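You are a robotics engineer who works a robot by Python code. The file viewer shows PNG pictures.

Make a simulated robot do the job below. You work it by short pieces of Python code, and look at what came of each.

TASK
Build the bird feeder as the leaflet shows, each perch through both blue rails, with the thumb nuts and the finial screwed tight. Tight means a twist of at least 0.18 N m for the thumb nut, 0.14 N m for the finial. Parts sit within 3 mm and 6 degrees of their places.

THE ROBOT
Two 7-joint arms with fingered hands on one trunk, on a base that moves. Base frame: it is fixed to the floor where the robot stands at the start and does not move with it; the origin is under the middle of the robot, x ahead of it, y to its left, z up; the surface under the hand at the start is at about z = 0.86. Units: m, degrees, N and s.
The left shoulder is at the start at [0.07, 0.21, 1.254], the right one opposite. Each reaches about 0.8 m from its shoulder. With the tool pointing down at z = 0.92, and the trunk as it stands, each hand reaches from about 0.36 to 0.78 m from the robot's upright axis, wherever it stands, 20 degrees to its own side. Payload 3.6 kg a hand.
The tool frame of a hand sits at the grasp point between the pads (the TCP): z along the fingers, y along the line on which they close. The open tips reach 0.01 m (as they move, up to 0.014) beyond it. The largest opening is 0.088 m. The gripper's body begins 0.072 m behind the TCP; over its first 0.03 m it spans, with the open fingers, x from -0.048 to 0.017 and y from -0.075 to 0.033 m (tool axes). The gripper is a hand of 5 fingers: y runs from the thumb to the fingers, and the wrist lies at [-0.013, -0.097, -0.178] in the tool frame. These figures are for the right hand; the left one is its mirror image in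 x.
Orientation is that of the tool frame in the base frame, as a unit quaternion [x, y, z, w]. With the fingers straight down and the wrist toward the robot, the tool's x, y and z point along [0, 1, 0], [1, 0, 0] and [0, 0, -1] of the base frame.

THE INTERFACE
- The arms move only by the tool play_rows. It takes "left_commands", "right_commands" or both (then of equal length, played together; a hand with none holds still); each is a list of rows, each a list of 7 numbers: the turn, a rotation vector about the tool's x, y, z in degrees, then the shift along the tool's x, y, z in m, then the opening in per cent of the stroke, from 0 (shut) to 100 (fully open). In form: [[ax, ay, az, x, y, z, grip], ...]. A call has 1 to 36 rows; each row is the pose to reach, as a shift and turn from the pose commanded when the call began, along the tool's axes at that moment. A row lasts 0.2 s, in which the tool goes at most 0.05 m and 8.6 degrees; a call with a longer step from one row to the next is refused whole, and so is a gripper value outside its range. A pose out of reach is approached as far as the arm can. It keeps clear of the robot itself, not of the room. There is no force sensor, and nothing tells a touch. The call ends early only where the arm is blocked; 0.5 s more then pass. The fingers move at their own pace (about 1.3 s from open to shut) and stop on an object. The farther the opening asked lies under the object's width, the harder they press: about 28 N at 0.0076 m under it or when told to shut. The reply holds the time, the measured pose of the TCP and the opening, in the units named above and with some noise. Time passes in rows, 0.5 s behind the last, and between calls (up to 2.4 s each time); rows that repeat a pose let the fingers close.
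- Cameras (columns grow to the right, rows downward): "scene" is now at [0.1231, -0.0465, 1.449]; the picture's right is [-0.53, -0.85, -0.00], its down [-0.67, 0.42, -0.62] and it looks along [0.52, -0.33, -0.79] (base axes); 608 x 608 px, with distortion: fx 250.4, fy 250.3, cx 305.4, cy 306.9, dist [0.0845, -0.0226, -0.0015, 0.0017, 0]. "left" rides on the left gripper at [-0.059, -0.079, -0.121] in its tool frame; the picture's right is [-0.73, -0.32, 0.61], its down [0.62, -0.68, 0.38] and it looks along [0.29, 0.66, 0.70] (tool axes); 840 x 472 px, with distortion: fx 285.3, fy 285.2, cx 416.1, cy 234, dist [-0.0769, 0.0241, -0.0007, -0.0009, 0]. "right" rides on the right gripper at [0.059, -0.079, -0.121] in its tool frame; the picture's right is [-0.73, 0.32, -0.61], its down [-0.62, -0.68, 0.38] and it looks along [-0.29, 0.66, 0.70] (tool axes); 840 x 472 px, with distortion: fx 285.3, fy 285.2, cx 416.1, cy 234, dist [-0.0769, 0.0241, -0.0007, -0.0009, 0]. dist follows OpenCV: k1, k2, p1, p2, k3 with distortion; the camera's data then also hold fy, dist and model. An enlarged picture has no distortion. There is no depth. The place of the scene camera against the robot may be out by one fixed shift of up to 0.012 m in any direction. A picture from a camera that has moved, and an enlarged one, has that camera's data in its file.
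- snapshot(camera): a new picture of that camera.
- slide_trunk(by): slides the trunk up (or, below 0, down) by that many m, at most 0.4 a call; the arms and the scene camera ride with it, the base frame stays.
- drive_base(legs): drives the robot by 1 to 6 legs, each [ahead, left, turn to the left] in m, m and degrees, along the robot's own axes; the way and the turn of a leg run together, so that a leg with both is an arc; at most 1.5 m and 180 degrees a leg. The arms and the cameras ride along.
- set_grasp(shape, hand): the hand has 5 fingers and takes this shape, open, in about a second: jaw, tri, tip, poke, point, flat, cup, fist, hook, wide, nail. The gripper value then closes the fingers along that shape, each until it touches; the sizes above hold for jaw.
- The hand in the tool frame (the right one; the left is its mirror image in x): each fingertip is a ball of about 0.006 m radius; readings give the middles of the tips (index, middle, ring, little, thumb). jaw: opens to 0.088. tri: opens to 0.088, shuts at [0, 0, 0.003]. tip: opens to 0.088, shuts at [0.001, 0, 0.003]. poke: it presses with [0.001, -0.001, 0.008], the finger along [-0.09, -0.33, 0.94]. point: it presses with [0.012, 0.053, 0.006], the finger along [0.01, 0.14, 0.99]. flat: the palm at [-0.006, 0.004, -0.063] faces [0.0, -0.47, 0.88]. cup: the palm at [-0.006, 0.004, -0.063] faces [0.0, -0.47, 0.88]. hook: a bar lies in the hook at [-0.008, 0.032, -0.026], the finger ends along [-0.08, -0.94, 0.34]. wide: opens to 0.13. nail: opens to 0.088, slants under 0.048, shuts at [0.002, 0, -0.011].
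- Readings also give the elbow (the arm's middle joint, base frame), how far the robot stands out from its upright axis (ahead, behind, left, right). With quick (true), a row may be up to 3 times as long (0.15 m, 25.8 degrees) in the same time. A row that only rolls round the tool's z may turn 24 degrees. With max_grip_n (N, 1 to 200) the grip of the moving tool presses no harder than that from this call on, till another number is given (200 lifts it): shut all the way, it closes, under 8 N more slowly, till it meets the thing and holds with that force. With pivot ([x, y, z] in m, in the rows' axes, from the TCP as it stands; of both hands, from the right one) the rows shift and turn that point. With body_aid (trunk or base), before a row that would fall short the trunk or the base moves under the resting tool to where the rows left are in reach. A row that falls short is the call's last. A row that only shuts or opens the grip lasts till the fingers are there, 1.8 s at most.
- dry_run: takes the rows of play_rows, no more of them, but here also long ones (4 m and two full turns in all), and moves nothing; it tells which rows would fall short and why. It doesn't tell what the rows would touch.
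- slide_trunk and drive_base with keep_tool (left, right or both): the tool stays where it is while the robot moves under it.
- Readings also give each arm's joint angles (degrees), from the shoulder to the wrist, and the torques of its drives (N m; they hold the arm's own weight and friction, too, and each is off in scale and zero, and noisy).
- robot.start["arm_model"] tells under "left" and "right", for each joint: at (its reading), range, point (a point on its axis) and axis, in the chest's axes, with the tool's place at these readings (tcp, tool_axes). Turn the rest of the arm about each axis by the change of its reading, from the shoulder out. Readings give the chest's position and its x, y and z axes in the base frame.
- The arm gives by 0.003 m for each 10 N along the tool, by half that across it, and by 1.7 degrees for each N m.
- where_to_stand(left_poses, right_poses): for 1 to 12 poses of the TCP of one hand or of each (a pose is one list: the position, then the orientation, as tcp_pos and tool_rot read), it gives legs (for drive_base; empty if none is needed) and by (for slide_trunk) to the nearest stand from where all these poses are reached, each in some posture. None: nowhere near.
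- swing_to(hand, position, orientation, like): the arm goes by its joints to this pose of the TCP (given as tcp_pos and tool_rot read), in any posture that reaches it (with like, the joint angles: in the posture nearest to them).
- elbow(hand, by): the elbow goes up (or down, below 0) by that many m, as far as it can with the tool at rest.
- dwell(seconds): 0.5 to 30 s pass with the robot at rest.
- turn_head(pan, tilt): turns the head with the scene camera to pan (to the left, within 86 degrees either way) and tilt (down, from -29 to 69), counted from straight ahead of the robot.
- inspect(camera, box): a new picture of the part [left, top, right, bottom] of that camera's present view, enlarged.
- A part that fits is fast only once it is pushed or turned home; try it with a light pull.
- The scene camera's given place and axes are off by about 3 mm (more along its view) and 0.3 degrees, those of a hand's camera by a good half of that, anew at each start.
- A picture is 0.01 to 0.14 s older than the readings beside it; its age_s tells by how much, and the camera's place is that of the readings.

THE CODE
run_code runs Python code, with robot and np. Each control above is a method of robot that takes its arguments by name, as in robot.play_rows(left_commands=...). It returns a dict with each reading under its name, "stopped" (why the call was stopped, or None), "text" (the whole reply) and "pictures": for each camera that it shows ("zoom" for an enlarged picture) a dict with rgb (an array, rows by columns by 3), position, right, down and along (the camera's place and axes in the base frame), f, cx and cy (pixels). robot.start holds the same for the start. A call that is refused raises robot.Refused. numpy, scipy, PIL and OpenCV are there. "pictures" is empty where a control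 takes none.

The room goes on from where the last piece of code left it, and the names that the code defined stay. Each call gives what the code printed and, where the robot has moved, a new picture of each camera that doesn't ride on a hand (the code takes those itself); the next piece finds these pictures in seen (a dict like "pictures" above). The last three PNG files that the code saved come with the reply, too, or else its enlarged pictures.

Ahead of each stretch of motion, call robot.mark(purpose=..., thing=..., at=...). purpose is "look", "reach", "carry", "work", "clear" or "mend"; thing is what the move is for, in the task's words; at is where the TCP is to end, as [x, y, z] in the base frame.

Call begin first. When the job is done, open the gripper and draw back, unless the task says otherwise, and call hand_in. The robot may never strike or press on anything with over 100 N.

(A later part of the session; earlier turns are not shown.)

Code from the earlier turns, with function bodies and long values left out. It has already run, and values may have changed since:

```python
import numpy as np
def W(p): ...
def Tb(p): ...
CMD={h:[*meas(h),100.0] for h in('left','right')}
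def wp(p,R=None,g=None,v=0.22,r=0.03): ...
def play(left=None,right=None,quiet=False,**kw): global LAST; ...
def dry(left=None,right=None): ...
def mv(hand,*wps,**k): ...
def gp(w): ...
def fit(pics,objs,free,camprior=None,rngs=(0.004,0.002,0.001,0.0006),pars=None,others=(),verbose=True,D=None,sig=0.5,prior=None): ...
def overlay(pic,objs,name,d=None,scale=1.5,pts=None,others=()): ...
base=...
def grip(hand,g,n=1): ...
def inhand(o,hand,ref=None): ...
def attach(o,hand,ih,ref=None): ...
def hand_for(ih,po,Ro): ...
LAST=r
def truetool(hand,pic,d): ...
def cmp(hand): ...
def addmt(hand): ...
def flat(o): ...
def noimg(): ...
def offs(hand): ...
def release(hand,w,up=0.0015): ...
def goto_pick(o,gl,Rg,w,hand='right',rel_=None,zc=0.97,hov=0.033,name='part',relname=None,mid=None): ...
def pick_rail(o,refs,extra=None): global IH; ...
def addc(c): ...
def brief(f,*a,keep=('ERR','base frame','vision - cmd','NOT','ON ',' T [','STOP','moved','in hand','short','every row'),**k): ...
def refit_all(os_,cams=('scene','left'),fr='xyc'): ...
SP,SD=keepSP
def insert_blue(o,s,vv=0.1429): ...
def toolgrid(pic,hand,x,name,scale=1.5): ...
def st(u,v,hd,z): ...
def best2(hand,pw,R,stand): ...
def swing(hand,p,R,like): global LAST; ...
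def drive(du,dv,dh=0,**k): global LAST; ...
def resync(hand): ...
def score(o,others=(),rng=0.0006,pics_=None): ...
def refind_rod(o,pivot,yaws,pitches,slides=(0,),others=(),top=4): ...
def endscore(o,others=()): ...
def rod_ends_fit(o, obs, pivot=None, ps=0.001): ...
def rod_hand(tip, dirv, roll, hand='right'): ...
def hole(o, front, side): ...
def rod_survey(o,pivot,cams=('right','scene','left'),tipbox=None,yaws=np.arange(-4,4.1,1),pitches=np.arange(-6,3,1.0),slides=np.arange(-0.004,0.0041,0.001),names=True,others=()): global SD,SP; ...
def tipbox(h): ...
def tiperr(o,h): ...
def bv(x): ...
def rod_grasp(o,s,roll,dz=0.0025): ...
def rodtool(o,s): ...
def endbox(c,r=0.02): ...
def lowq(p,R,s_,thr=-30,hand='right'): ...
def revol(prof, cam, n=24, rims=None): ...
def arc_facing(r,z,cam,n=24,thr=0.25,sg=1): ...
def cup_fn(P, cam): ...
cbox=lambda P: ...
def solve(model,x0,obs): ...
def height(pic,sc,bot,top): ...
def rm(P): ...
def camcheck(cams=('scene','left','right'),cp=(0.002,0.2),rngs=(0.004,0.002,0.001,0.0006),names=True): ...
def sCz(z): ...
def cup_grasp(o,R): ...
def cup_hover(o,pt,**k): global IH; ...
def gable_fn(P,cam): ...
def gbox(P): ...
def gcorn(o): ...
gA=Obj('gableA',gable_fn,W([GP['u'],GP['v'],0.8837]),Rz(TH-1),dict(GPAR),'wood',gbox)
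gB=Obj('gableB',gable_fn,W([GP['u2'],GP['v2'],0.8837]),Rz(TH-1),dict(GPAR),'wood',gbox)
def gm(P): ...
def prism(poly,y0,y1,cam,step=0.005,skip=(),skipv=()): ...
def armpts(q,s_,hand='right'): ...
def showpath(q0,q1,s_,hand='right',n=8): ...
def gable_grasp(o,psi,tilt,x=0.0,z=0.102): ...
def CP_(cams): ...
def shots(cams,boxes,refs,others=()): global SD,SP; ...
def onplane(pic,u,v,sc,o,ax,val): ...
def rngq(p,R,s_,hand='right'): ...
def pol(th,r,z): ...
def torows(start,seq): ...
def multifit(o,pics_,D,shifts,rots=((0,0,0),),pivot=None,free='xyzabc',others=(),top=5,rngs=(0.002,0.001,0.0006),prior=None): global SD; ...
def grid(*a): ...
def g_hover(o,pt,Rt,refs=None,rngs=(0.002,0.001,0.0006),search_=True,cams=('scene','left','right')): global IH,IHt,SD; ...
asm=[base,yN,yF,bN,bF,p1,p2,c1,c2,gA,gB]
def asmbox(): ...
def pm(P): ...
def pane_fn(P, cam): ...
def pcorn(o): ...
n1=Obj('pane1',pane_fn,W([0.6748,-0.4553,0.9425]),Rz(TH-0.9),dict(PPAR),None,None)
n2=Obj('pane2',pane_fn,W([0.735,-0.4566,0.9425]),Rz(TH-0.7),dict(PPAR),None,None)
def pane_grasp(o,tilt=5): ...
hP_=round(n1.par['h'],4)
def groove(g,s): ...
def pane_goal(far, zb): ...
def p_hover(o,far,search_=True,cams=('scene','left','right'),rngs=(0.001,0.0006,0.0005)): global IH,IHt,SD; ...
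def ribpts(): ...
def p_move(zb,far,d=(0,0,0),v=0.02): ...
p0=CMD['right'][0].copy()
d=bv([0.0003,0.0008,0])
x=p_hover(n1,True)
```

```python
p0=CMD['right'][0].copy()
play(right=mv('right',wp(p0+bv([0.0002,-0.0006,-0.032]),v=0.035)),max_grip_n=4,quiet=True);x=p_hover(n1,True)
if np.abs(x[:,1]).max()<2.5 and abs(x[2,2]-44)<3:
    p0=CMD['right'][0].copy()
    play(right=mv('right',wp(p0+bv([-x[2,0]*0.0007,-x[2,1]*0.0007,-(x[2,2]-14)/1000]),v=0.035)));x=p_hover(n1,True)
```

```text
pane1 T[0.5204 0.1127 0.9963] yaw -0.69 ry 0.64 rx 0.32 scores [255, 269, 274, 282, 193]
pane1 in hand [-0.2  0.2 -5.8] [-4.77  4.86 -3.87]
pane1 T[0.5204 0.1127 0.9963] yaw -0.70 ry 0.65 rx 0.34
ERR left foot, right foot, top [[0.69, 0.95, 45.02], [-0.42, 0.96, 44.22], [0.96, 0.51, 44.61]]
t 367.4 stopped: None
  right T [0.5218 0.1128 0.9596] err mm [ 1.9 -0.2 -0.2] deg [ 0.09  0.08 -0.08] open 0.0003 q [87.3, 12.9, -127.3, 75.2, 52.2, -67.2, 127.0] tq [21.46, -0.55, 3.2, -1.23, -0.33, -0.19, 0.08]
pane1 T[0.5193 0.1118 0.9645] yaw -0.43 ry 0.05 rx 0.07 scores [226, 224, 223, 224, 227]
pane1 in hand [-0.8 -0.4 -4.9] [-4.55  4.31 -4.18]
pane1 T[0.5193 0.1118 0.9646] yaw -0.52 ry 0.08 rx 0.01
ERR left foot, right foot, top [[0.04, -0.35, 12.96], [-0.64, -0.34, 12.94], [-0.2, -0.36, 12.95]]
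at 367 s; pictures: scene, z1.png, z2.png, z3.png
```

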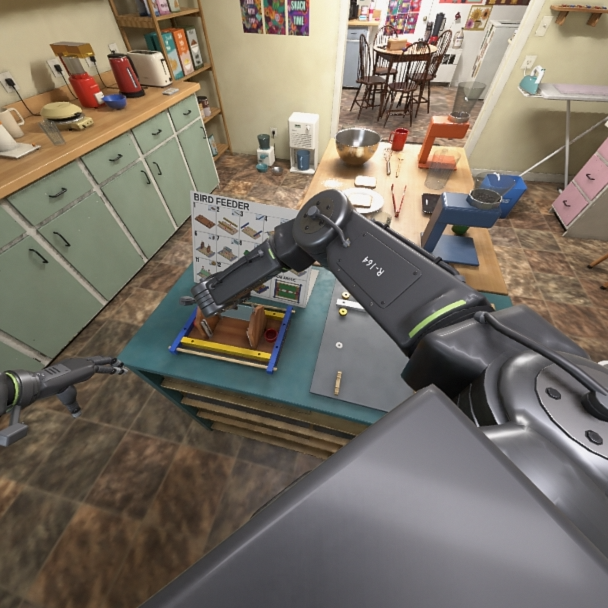

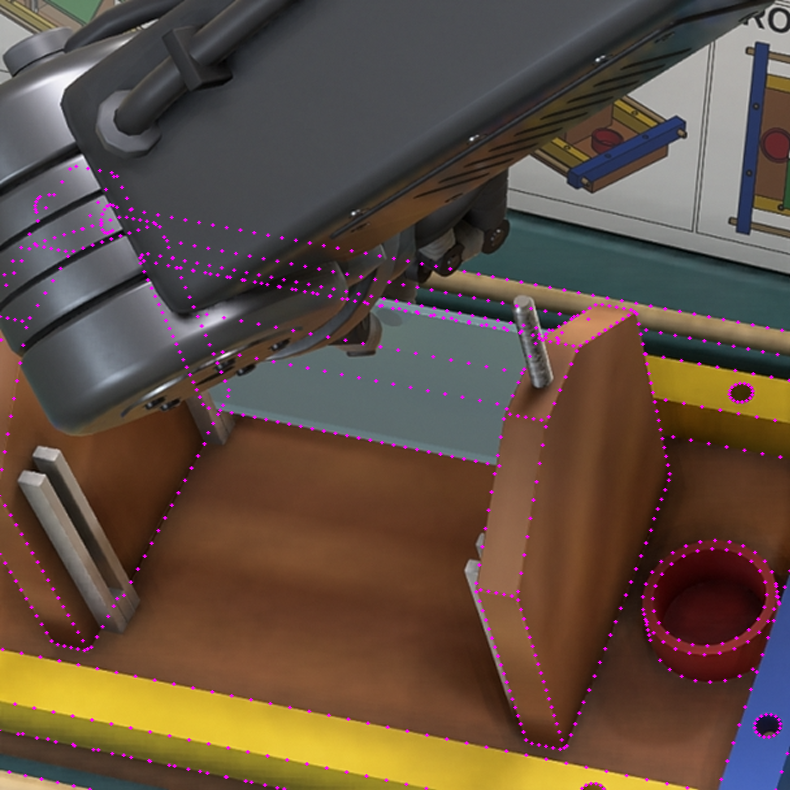

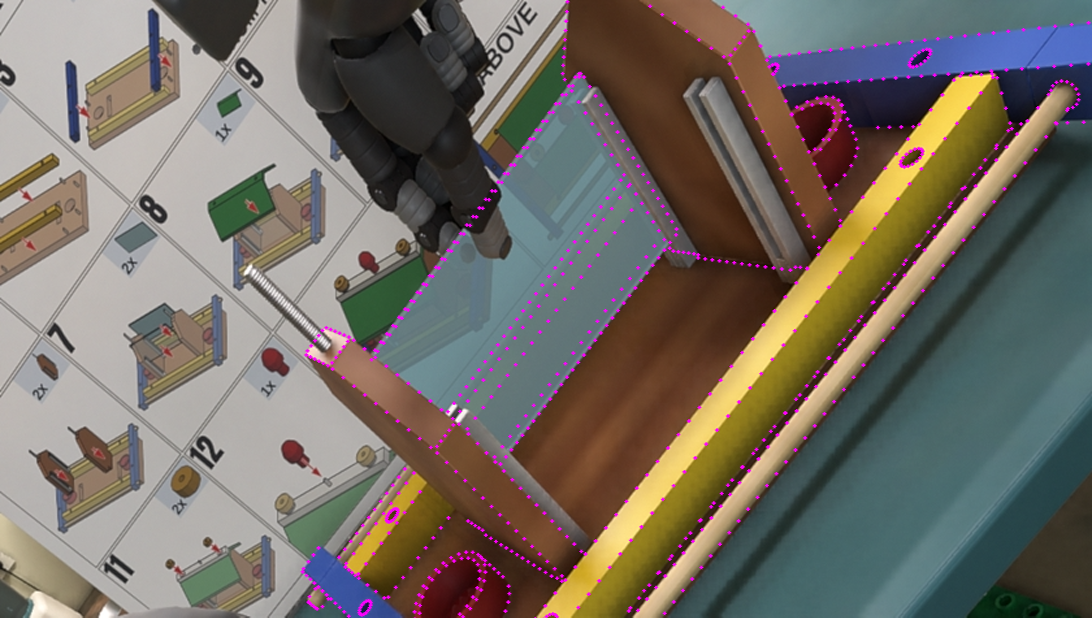

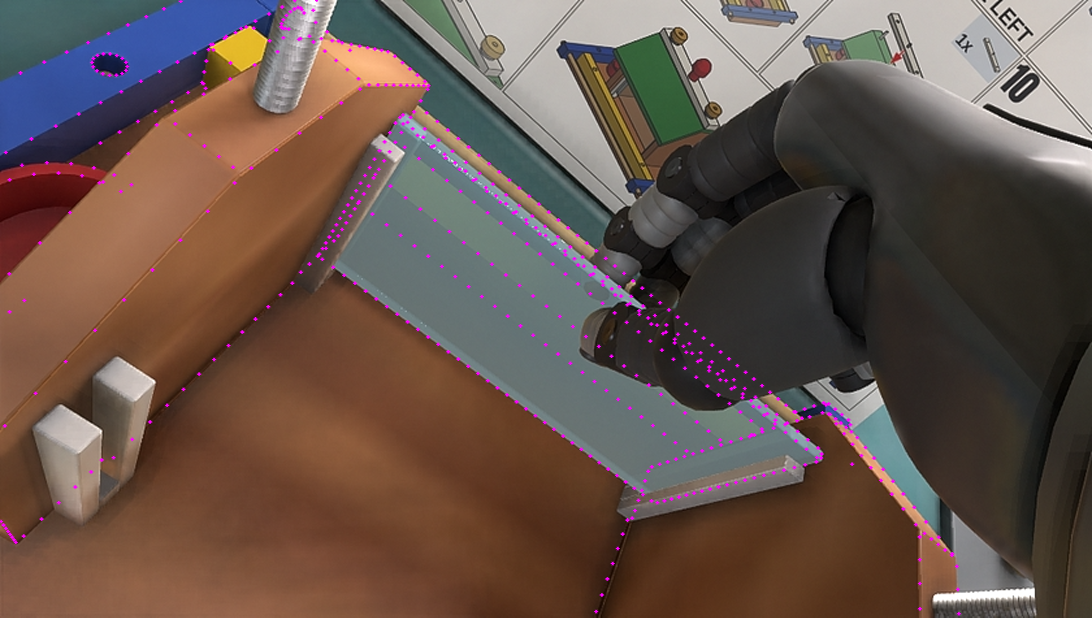

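```python
p0=CMD['right'][0].copy()
play(right=mv('right',wp(p0-[0,0,0.0035],v=0.015)))
robot.mark(purpose='clear',thing='pane',at=(p0+[0,0,0.1]).tolist())
play(right=grip('right',gp(0.024),1))
def p_check(o,far):
    global SD
    o.p,o.R=pane_goal(far,0.011);b=pcorn(o)
    shots(('scene','left','right'),{'scene':[b,asmbox()],'left':[b,asmbox()],'right':[b]},asm)
    SD=fit(SP,[o]+asm,{o:'xyzabc',gA:'xyac',gB:'xyac'},CP_(('scene','left','right')),D=SD,rngs=(0.002,0.001,0.0006),verbose=False)
    c,Rg=pane_goal(far,0);X=np.array([[0,0.068,-hP_],[0,-0.068,-hP_],[0,0,0]]);print('pane',((o.w(X)-(c+X@Rg.T))@Rg*1000).round(2).tolist());print(gA,gB)
    for j,i in enumerate((0,2,4)): overlay(SP[i][0],[o]+asm,f'z{j+1}.png',SD[SP[i][1]],scale=1.2)
p_check(n1,True);noimg()
```

```text
t 368.0 stopped: None
  right T [0.5205 0.1118 0.9579] err mm [ 0.5 -1.1  1.6] deg [ 0.16  0.18 -0.16] open 0.0005 q [86.9, 12.7, -127.2, 74.7, 52.0, -67.0, 126.9] tq [19.29, -0.73, 2.97, -1.16, -0.19, 0.0, -0.06]
t 369.5 stopped: None
  right T [0.5206 0.1128 0.9572] err mm [ 0.7 -0.1  0.9] deg [ 0.19  0.03 -0.24] open 0.0236 q [86.8, 12.6, -127.2, 74.6, 52.0, -66.9, 127.0] tq [21.97, 0.34, 2.94, -0.93, -0.29, -0.2, 0.04]
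pane [[-0.57, 0.16, 12.57], [-0.64, 0.16, 12.12], [-0.43, -0.08, 12.34]]
gableA T[0.4836 0.1879 0.8785] yaw -0.62 ry 0.02 rx 0.21 gableB T[0.4834 0.0374 0.8787] yaw 179.98 ry 0.11 rx -0.13
at 370 s; pictures: scene, z2.png, z3.png, z1.png
```

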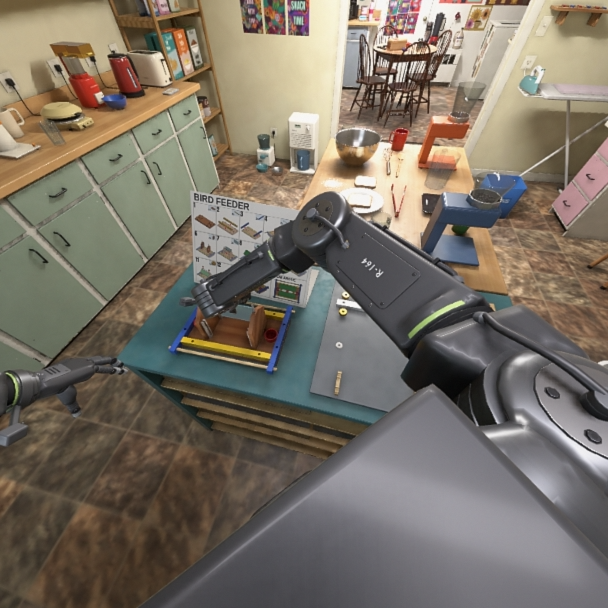

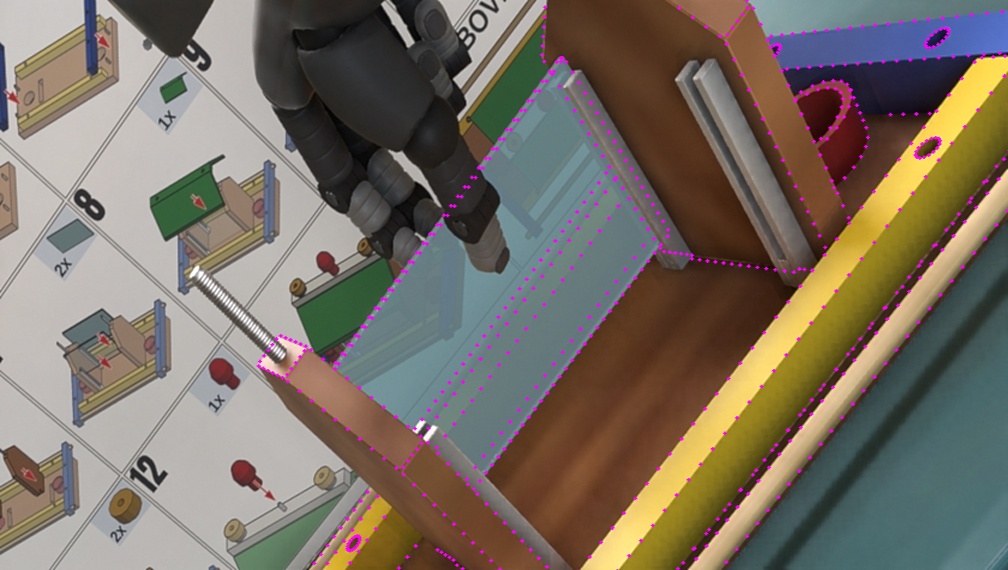

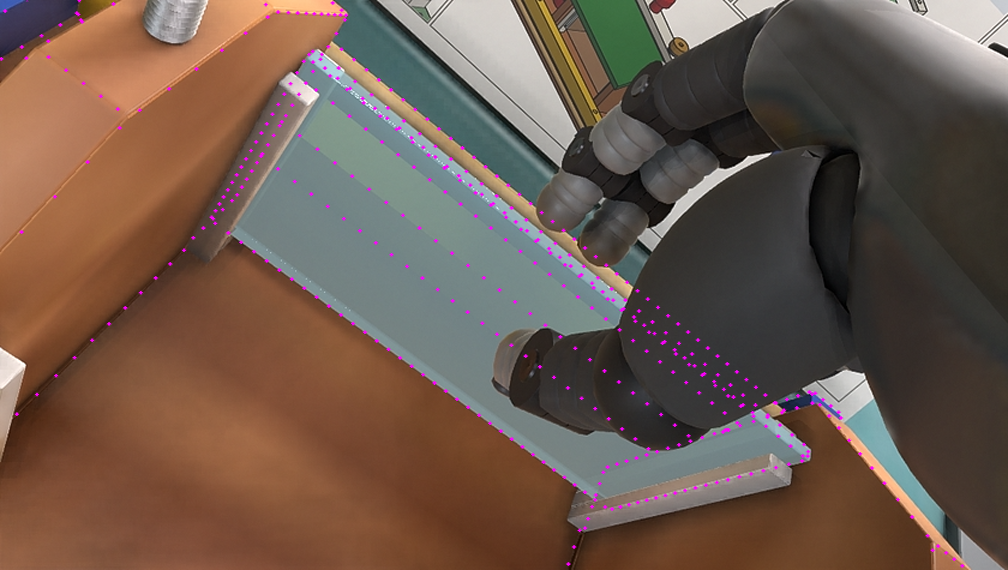

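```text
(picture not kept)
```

```python
p0,R0,g0=CMD['right'];G,RG=pane_grasp(n2)
seq=mv('right',wp(p0+[0,0,0.105],v=0.15,r=0.02),wp(W([0.62,-0.15,1.065]),RG,r=0.08),wp(G+W([0,0.04,0.085]),r=0.04),wp(G+[0,0,0.028],v=0.1))
print(len(seq));r=dry(right=seq+[(G,RG,0)])
if 'every row' in r['text']:
    robot.mark(purpose='reach',thing='pane',at=G.tolist());play(right=seq)
    pb=pcorn(n2)
    shots(('right','scene'),{'right':[pb],'scene':[pb,asmbox()]},asm)
    D2=fit([SP[0]],[n2],{},{'right':(0.002,0.1)},D={'right':SD['right']},rngs=(0.002,0.001,0.0006),verbose=False);SD['right']=D2['right'];cmp('right')
    overlay(SP[0][0],[n2],'z1.png',SD['right'],scale=1.2);overlay(SP[2][0],asm+[n1],'z2.png',SD['scene'],scale=1.4)
```

```text
22
every row is in reach
right fingertips at the last pose, as now bent (base frame): [[0.568, -0.67, 0.934], [0.563, -0.683, 0.932], [0.534, -0.692, 0.982], [0.53, -0.701, 0.987], [0.531, -0.664, 0.934]]
t 375.2 stopped: None
  right T [ 0.7357 -0.4561  0.9644] err mm [-0.3  0.6 -0.3] deg [-0.07  0.04 -0.04] open 0.0237 q [91.9, 93.9, -130.9, 77.1, 64.8, -19.8, 57.2] tq [6.02, 0.16, 3.61, -0.83, -0.11, 0.19, 0.05]
right vision - cmd [ 1.31 -1.11 -0.75] [-0.01  0.11 -0.02]
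right vision - read [ 1.66 -1.68 -0.46] [0.06 0.07 0.02]
at 375 s; pictures: scene, z1.png, z2.png
```

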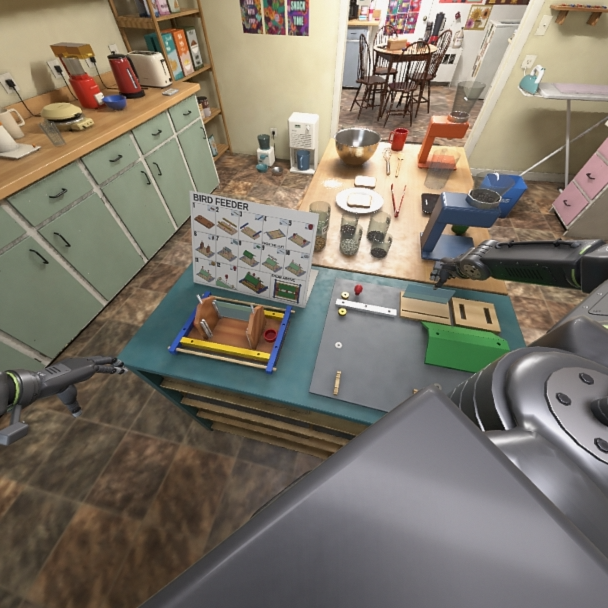

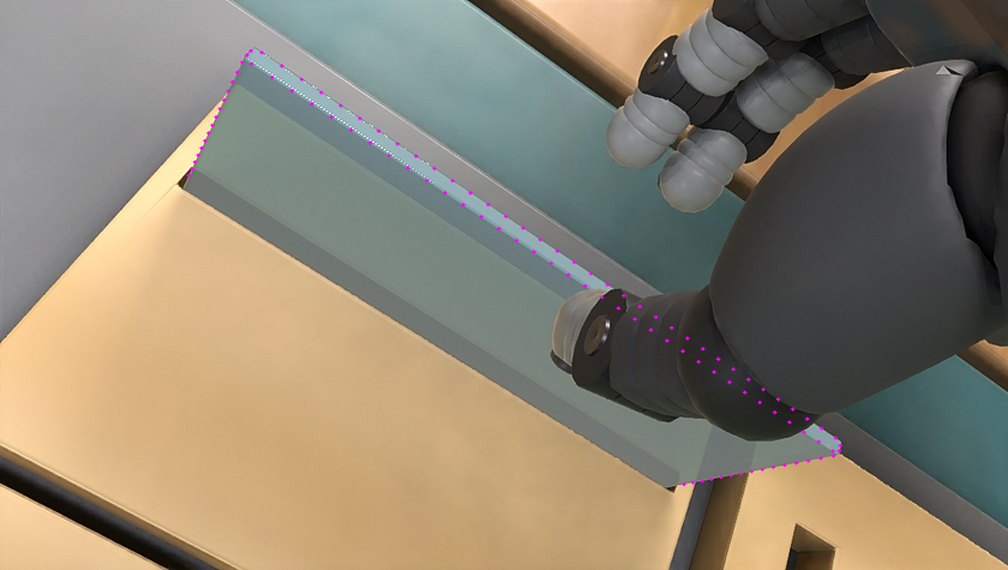

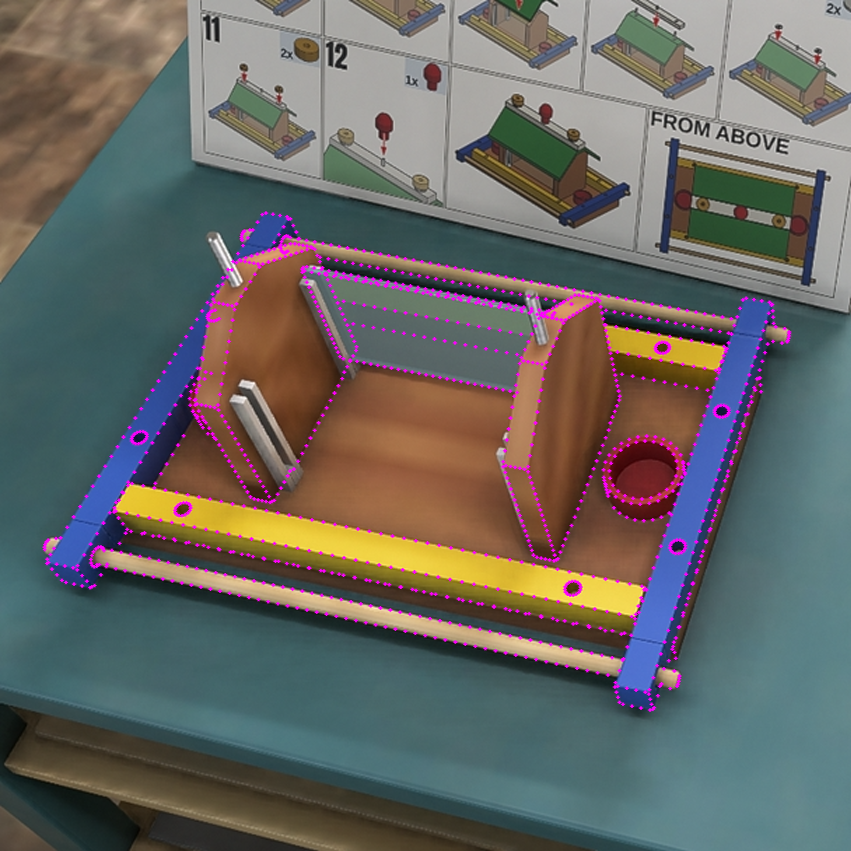

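```python
of=offs('right');G,RG=pane_grasp(n2);G=G-of*0.8
play(right=mv('right',wp(G,RG,gp(0.018),v=0.07))+[(G,RG,gp(0.018)),(G,RG,0)],max_grip_n=7);print(LAST['right_fingertips'])
IHt=inhand(n2,'right',ref=(G+of*0.8,RG))
robot.mark(purpose='carry',thing='pane',at=base.w([-0.036,0,0.078]).tolist())
play(right=mv('right',wp(G+[0,0,0.014],v=0.04,r=0),wp(G+[0,0,0.04],v=0.1)))
attach(n2,'right',IHt,ref=(CMD['right'][0]+of*0.8,RG));n2.par['vis']=1
shots(('right','scene'),{'right':[pcorn(n2)],'scene':[pcorn(n2),asmbox()]},asm);SD['right'][:3]+=W([0.001,-0.0015,0.0])
tt=truetool('right',SP[0][0],SD['right'])
multifit(n2,SP[:2],SD,grid([-.0015,0,.0015],[-0.001,0,0.001],[0]),grid([0],[-2,0,2],[-3,-1.5,0,1.5,3]),pivot=tt[0]);IHt=inhand(n2,'right',ref=tt);IH=IHt
overlay(SP[0][0],[n2],'z1.png',SD['right'],scale=1.2)
c,Rp=pane_goal(False,0.106);P,R=hand_for(IH,c,Rp);p0=CMD['right'][0];print(Tb(P))
for mids in([wp(W([0.6,-0.25,1.06]),R,r=0.08),wp(W([0.452,-0.09,1.07]),r=0.04)],[wp(W([0.62,-0.2,1.09]),R,r=0.08),wp(W([0.50,0.03,1.115]),r=0.05),wp(P+[0,0,0.06],r=0.02)]):
    seq=mv('right',wp(p0+W([-0.01,0.01,0.05]),v=0.12,r=0.03),*mids,wp(P+W([0,-0.005,0.02]),r=0.012),wp(P,v=0.06),acc=0.35)
    print(len(seq));r=dry(right=seq+[(P-[0,0,0.05],R,0),(P-[0,0,0.095],R,0)])
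    if 'every row' in r['text']: break
```

```text
t 377.6 stopped: None
  right T [ 0.7361 -0.4566  0.9364] err mm [ 1.1 -0.8 -0.9] deg [-0.07  0.04 -0.04] open 0.0 q [87.5, 89.1, -135.0, 73.5, 59.0, -13.2, 68.9] tq [5.98, 0.87, 2.91, -1.83, -0.08, 0.16, 0.02]
[[0.0063, 0.0053, 0.0041], [-0.0076, 0.0058, 0.0033], [-0.0214, -0.0059, -0.0491], [-0.0305, -0.0072, -0.0542], [0.0, -0.0058, 0.0032]]
pane2 in hand [ 0.8 -1.2 -6. ] [ 0.  0. -5.]
t 379.0 stopped: None
  right T [ 0.7359 -0.4568  0.9764] err mm [ 0.8 -1.  -0.9] deg [-0.07  0.04 -0.04] open 0.0 q [88.9, 95.4, -125.5, 78.6, 65.5, -21.9, 55.2] tq [4.77, 1.05, 3.8, -0.78, -0.02, 0.19, 0.0]
pane2 T[ 0.7378 -0.4567  0.9811] yaw 2.50 ry 2.68 rx 0.86 scores [163, 161, 162, 166, 163]
pane2 in hand [ 2.   0.2 -4.7] [ 3.27  2.79 -4.08]
[0.4473 0.1109 1.0529]
21
every row is in reach
right fingertips at the last pose, as now bent (base frame): [[0.466, -0.034, 0.955], [0.461, -0.048, 0.954], [0.443, -0.06, 1.01], [0.439, -0.069, 1.014], [0.454, -0.038, 0.955]]
at 379 s; pictures: scene, z1.png
```

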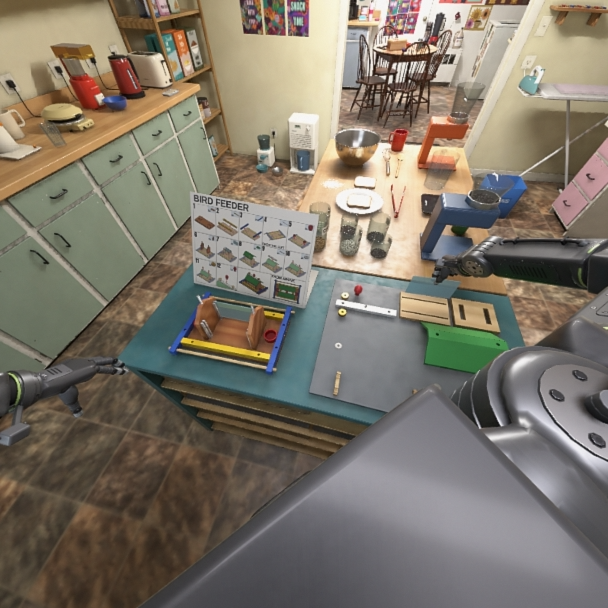

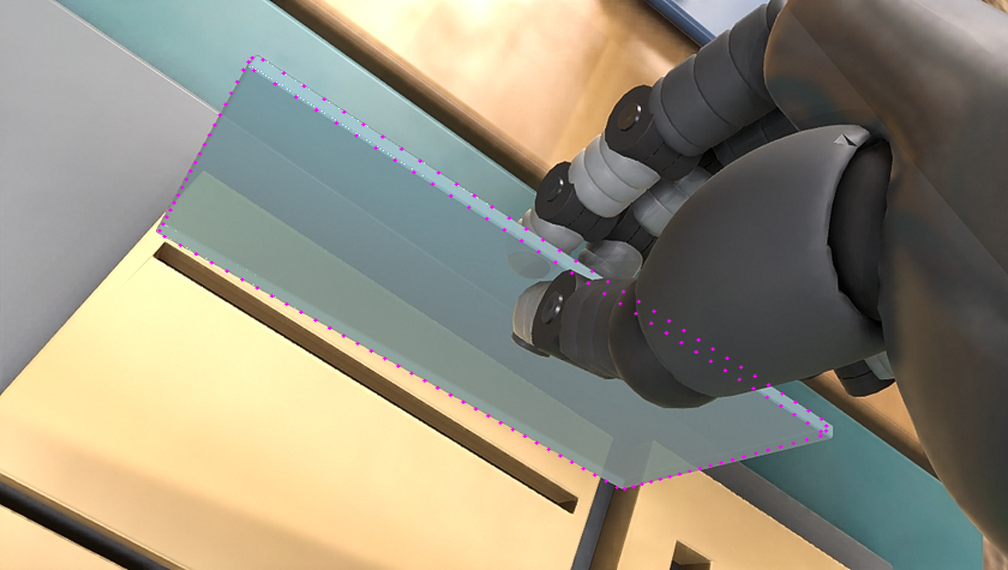

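```python
play(right=seq);x=p_hover(n2,False)
```

```text
t 384.7 stopped: None
  right T [0.4486 0.1105 1.052 ] err mm [ 1.3 -0.4 -0.9] deg [ 0.04  0.25 -0.11] open 0.0 q [105.5, 6.6, -131.7, 90.8, 71.9, -74.2, 139.1] tq [21.49, 1.59, 2.97, -1.62, -0.35, -0.26, 0.05]
pane2 T[0.447  0.1117 1.0602] yaw -1.02 ry 0.31 rx -0.33 scores [300, 234, 230, 300, 302]
pane2 in hand [ 1.4  0.1 -7.2] [ 2.28  3.07 -4.48]
pane2 T[0.4471 0.1118 1.0601] yaw -1.09 ry 0.36 rx -0.35
ERR left foot, right foot, top [[0.43, -1.3, 108.03], [-1.85, -1.27, 108.87], [-0.25, -0.84, 108.45]]
at 385 s; pictures: scene, z1.png, z2.png, z3.png
```

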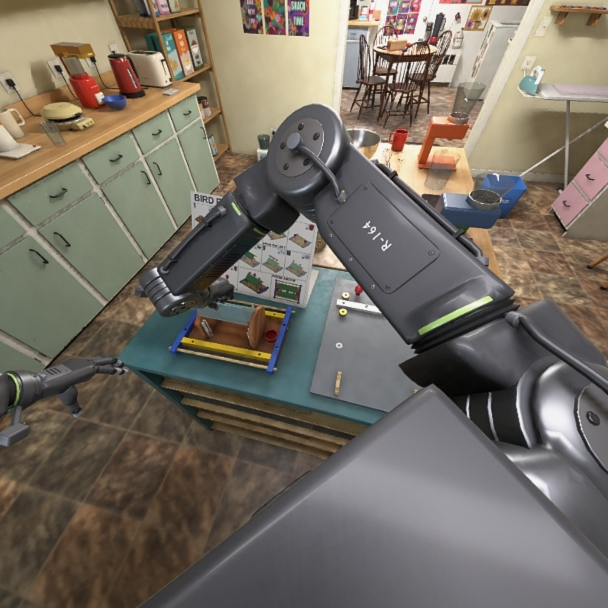

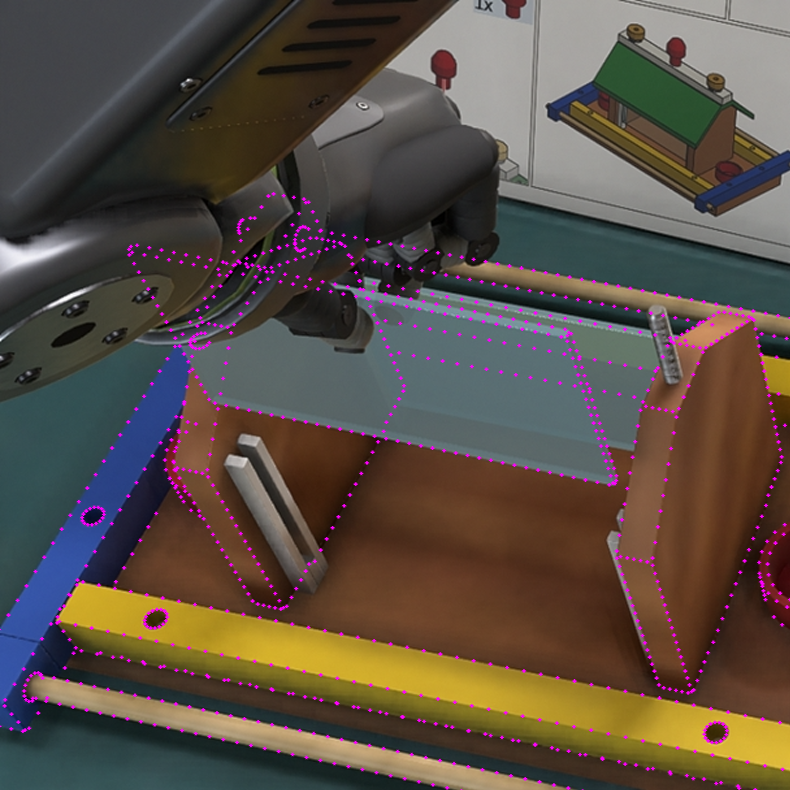

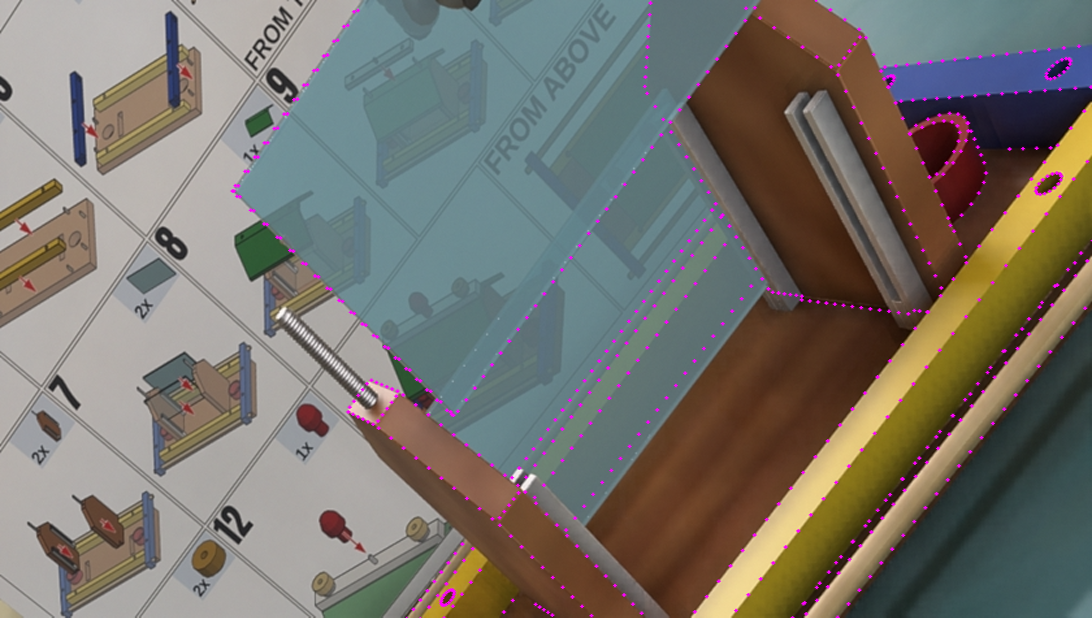

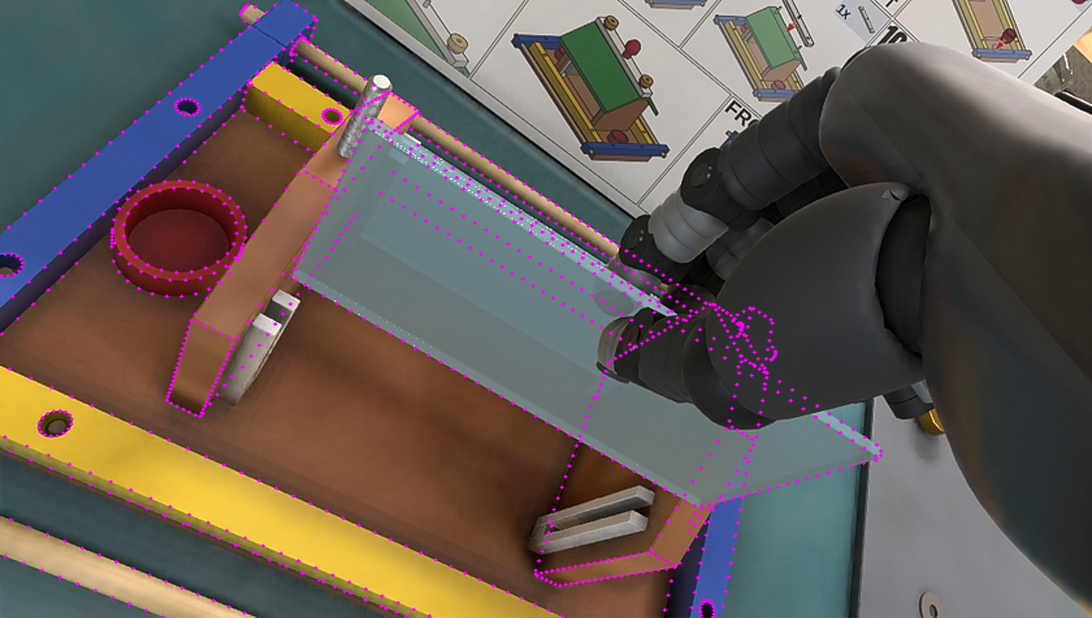

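```python
p_move(0.0995,False);x=p_hover(n2,False)
if np.abs(x[:2,1]).max()>=0.9:
    p0=CMD['right'][0].copy();play(right=mv('right',wp(p0-bv([x[:2,0].mean()*0.0007,x[:2,1].mean()*0.0007,0]),v=0.01)),quiet=True);x=p_hover(n2,False)
if np.abs(x[:2,1]).max()<0.9 and np.abs(x[:2,0]).max()<2.5:
    p0=CMD['right'][0].copy();play(right=mv('right',wp(p0-[0,0,(x[:2,2].min()-82.3)/1000],v=0.025)),quiet=True);x=p_hover(n2,False)
noimg()
```

```text
pane2 T[0.4475 0.1132 1.0509] yaw 1.59 ry 0.94 rx -0.82 scores [304, 305, 305, 305, 273]
pane2 in hand [ 2.   0.3 -6.8] [ 3.82  4.19 -5.28]
pane2 T[0.4477 0.1132 1.0508] yaw 1.49 ry 0.99 rx -0.88
ERR left foot, right foot, top [[-2.89, -0.55, 98.15], [0.99, -0.48, 100.24], [0.28, 0.64, 99.17]]
at 386 s; pictures: scene, z2.png, z3.png, z1.png
```

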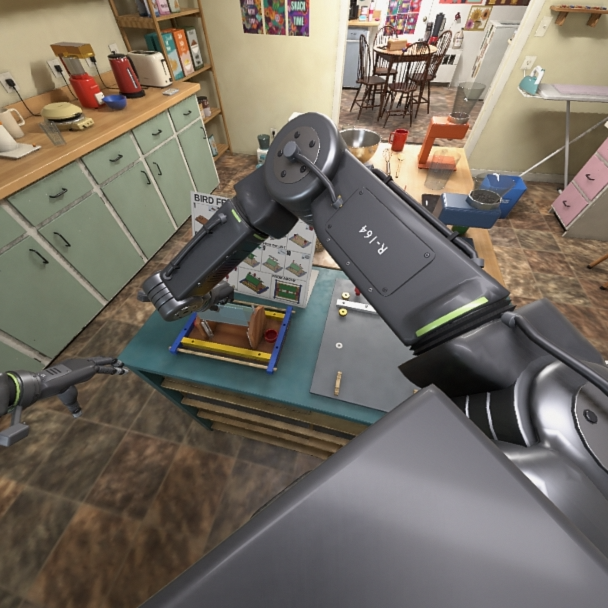

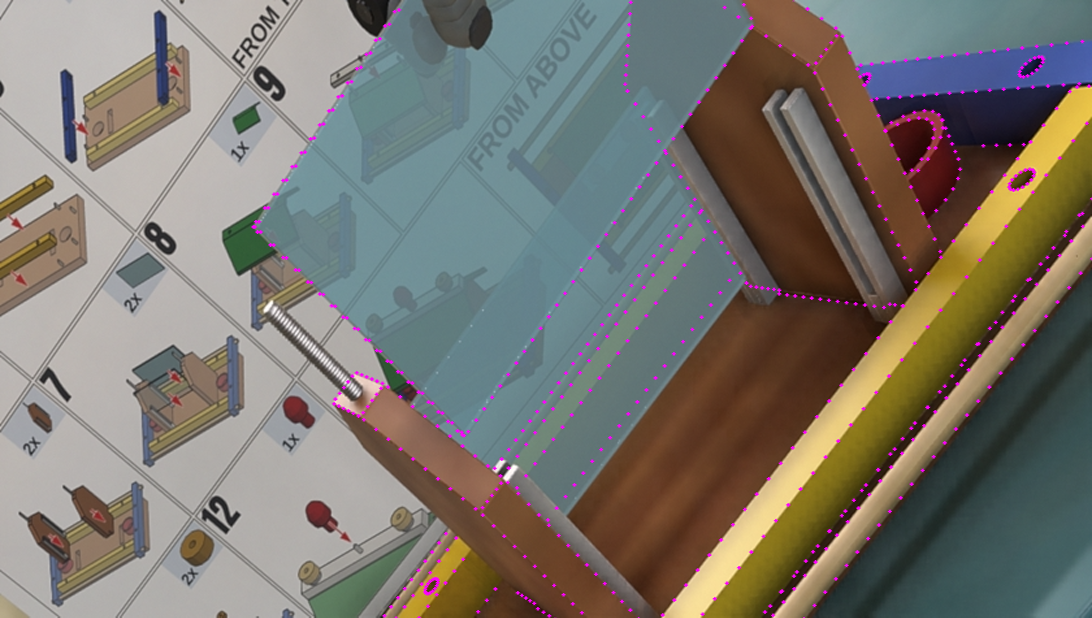

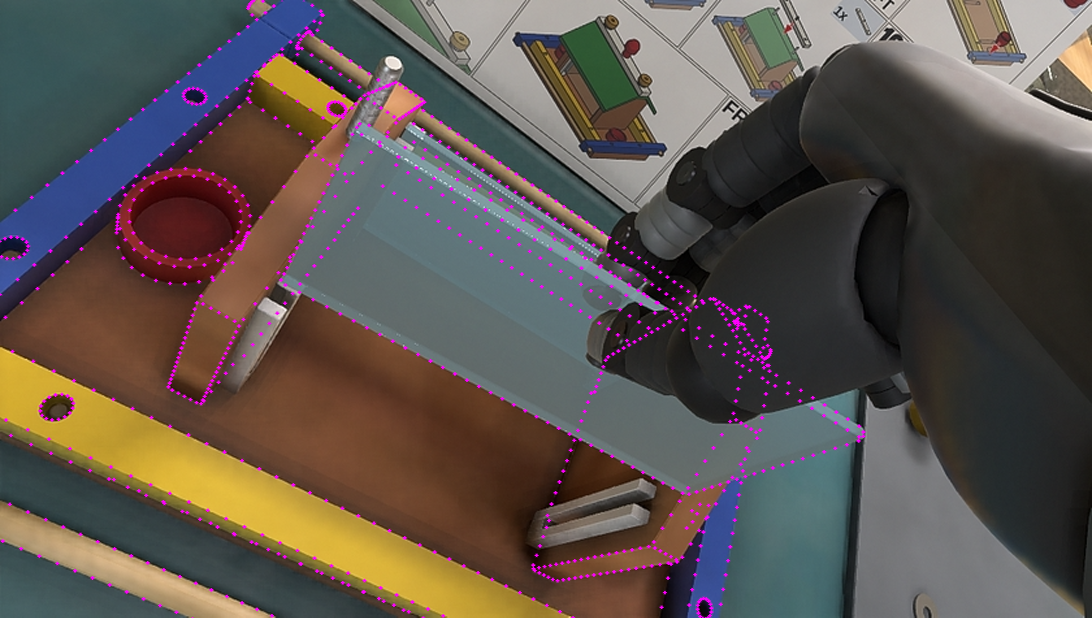

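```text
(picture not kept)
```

```python
robot.mark(purpose="carry",thing="pane",at=[float(x) for x in hand_for(IH,*pane_goal(False,0.012))[0]])
p_move(0.0995,False,v=0.01);x=p_hover(n2,False)
```

```text
pane2 T[0.4463 0.1115 1.0514] yaw 0.02 ry 0.21 rx 0.16 scores [299, 299, 299, 299, 195]
pane2 in hand [ 1.  -0.5 -7.1] [ 3.83  4.49 -5.14]
pane2 T[0.4465 0.1116 1.0513] yaw -0.09 ry 0.30 rx 0.13
ERR left foot, right foot, top [[-1.29, -0.79, 99.8], [-1.21, -0.79, 99.48], [-0.86, -0.96, 99.64]]
at 387 s; pictures: scene, z1.png, z2.png, z3.png
```

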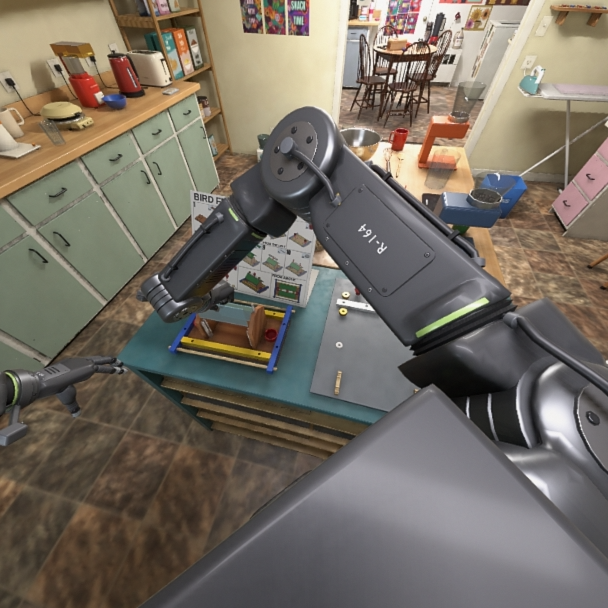

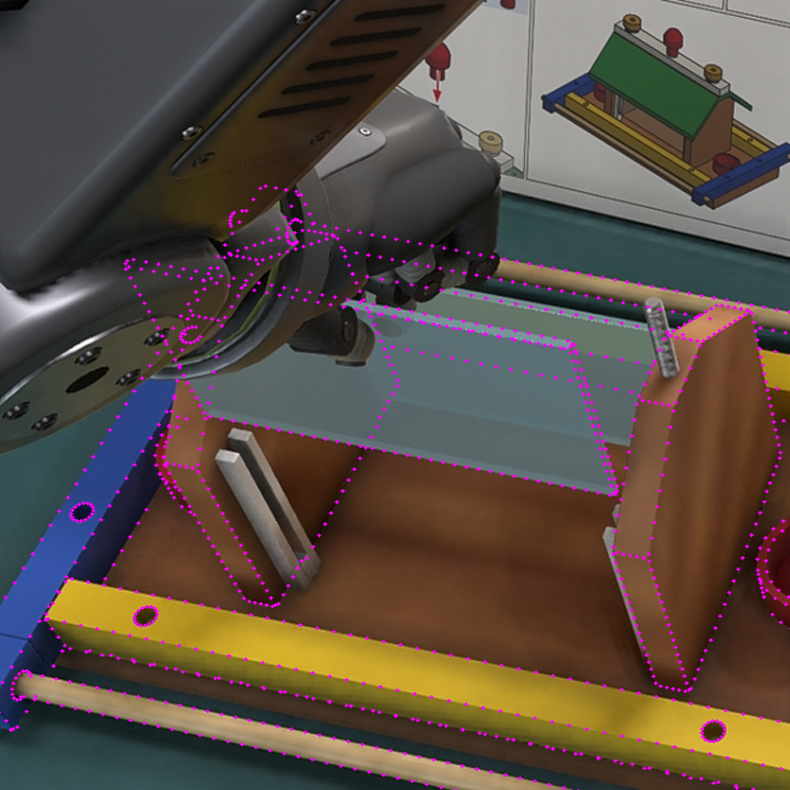

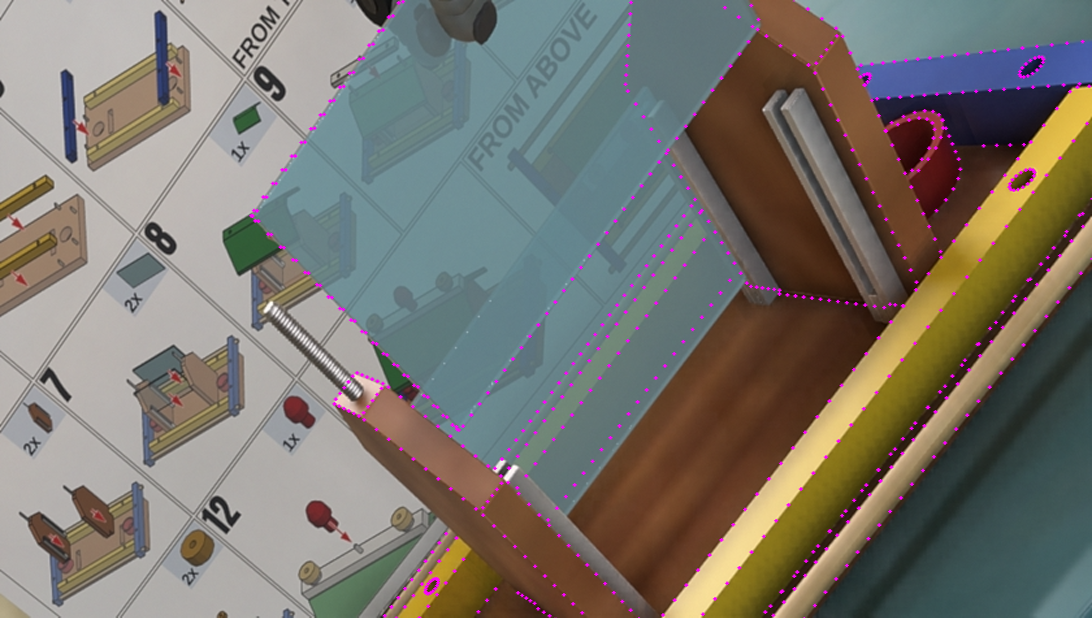

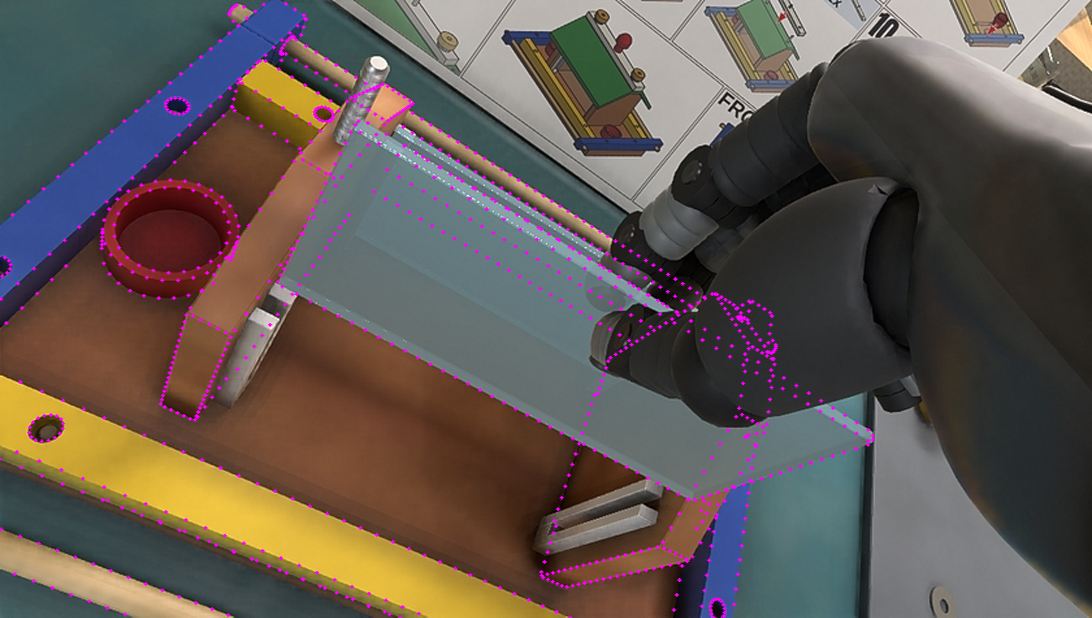

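```python
c,Rp=pane_goal(False,0.0815);P,R=hand_for(IH,c,Rp);dz=CMD['right'][0][2]-P[2]
play(right=mv('right',wp(P+[0,0,dz-0.001],R,v=0.012,r=0.001),wp(P,v=0.02),wmax=8),quiet=True);x=p_hover(n2,False)
```

```text
pane2 T[0.448  0.1135 1.0334] yaw -0.10 ry -0.13 rx 0.06 scores [304, 303, 303, 271, 269]
pane2 in hand [ 2.1  0.2 -7.1] [ 3.76  4.42 -5.15]
pane2 T[0.4482 0.1136 1.0334] yaw -0.20 ry -0.06 rx 0.00
ERR left foot, right foot, top [[0.93, 1.0, 81.71], [0.75, 1.0, 81.71], [0.77, 0.99, 81.71]]
at 389 s; pictures: scene, z1.png, z2.png, z3.png
```

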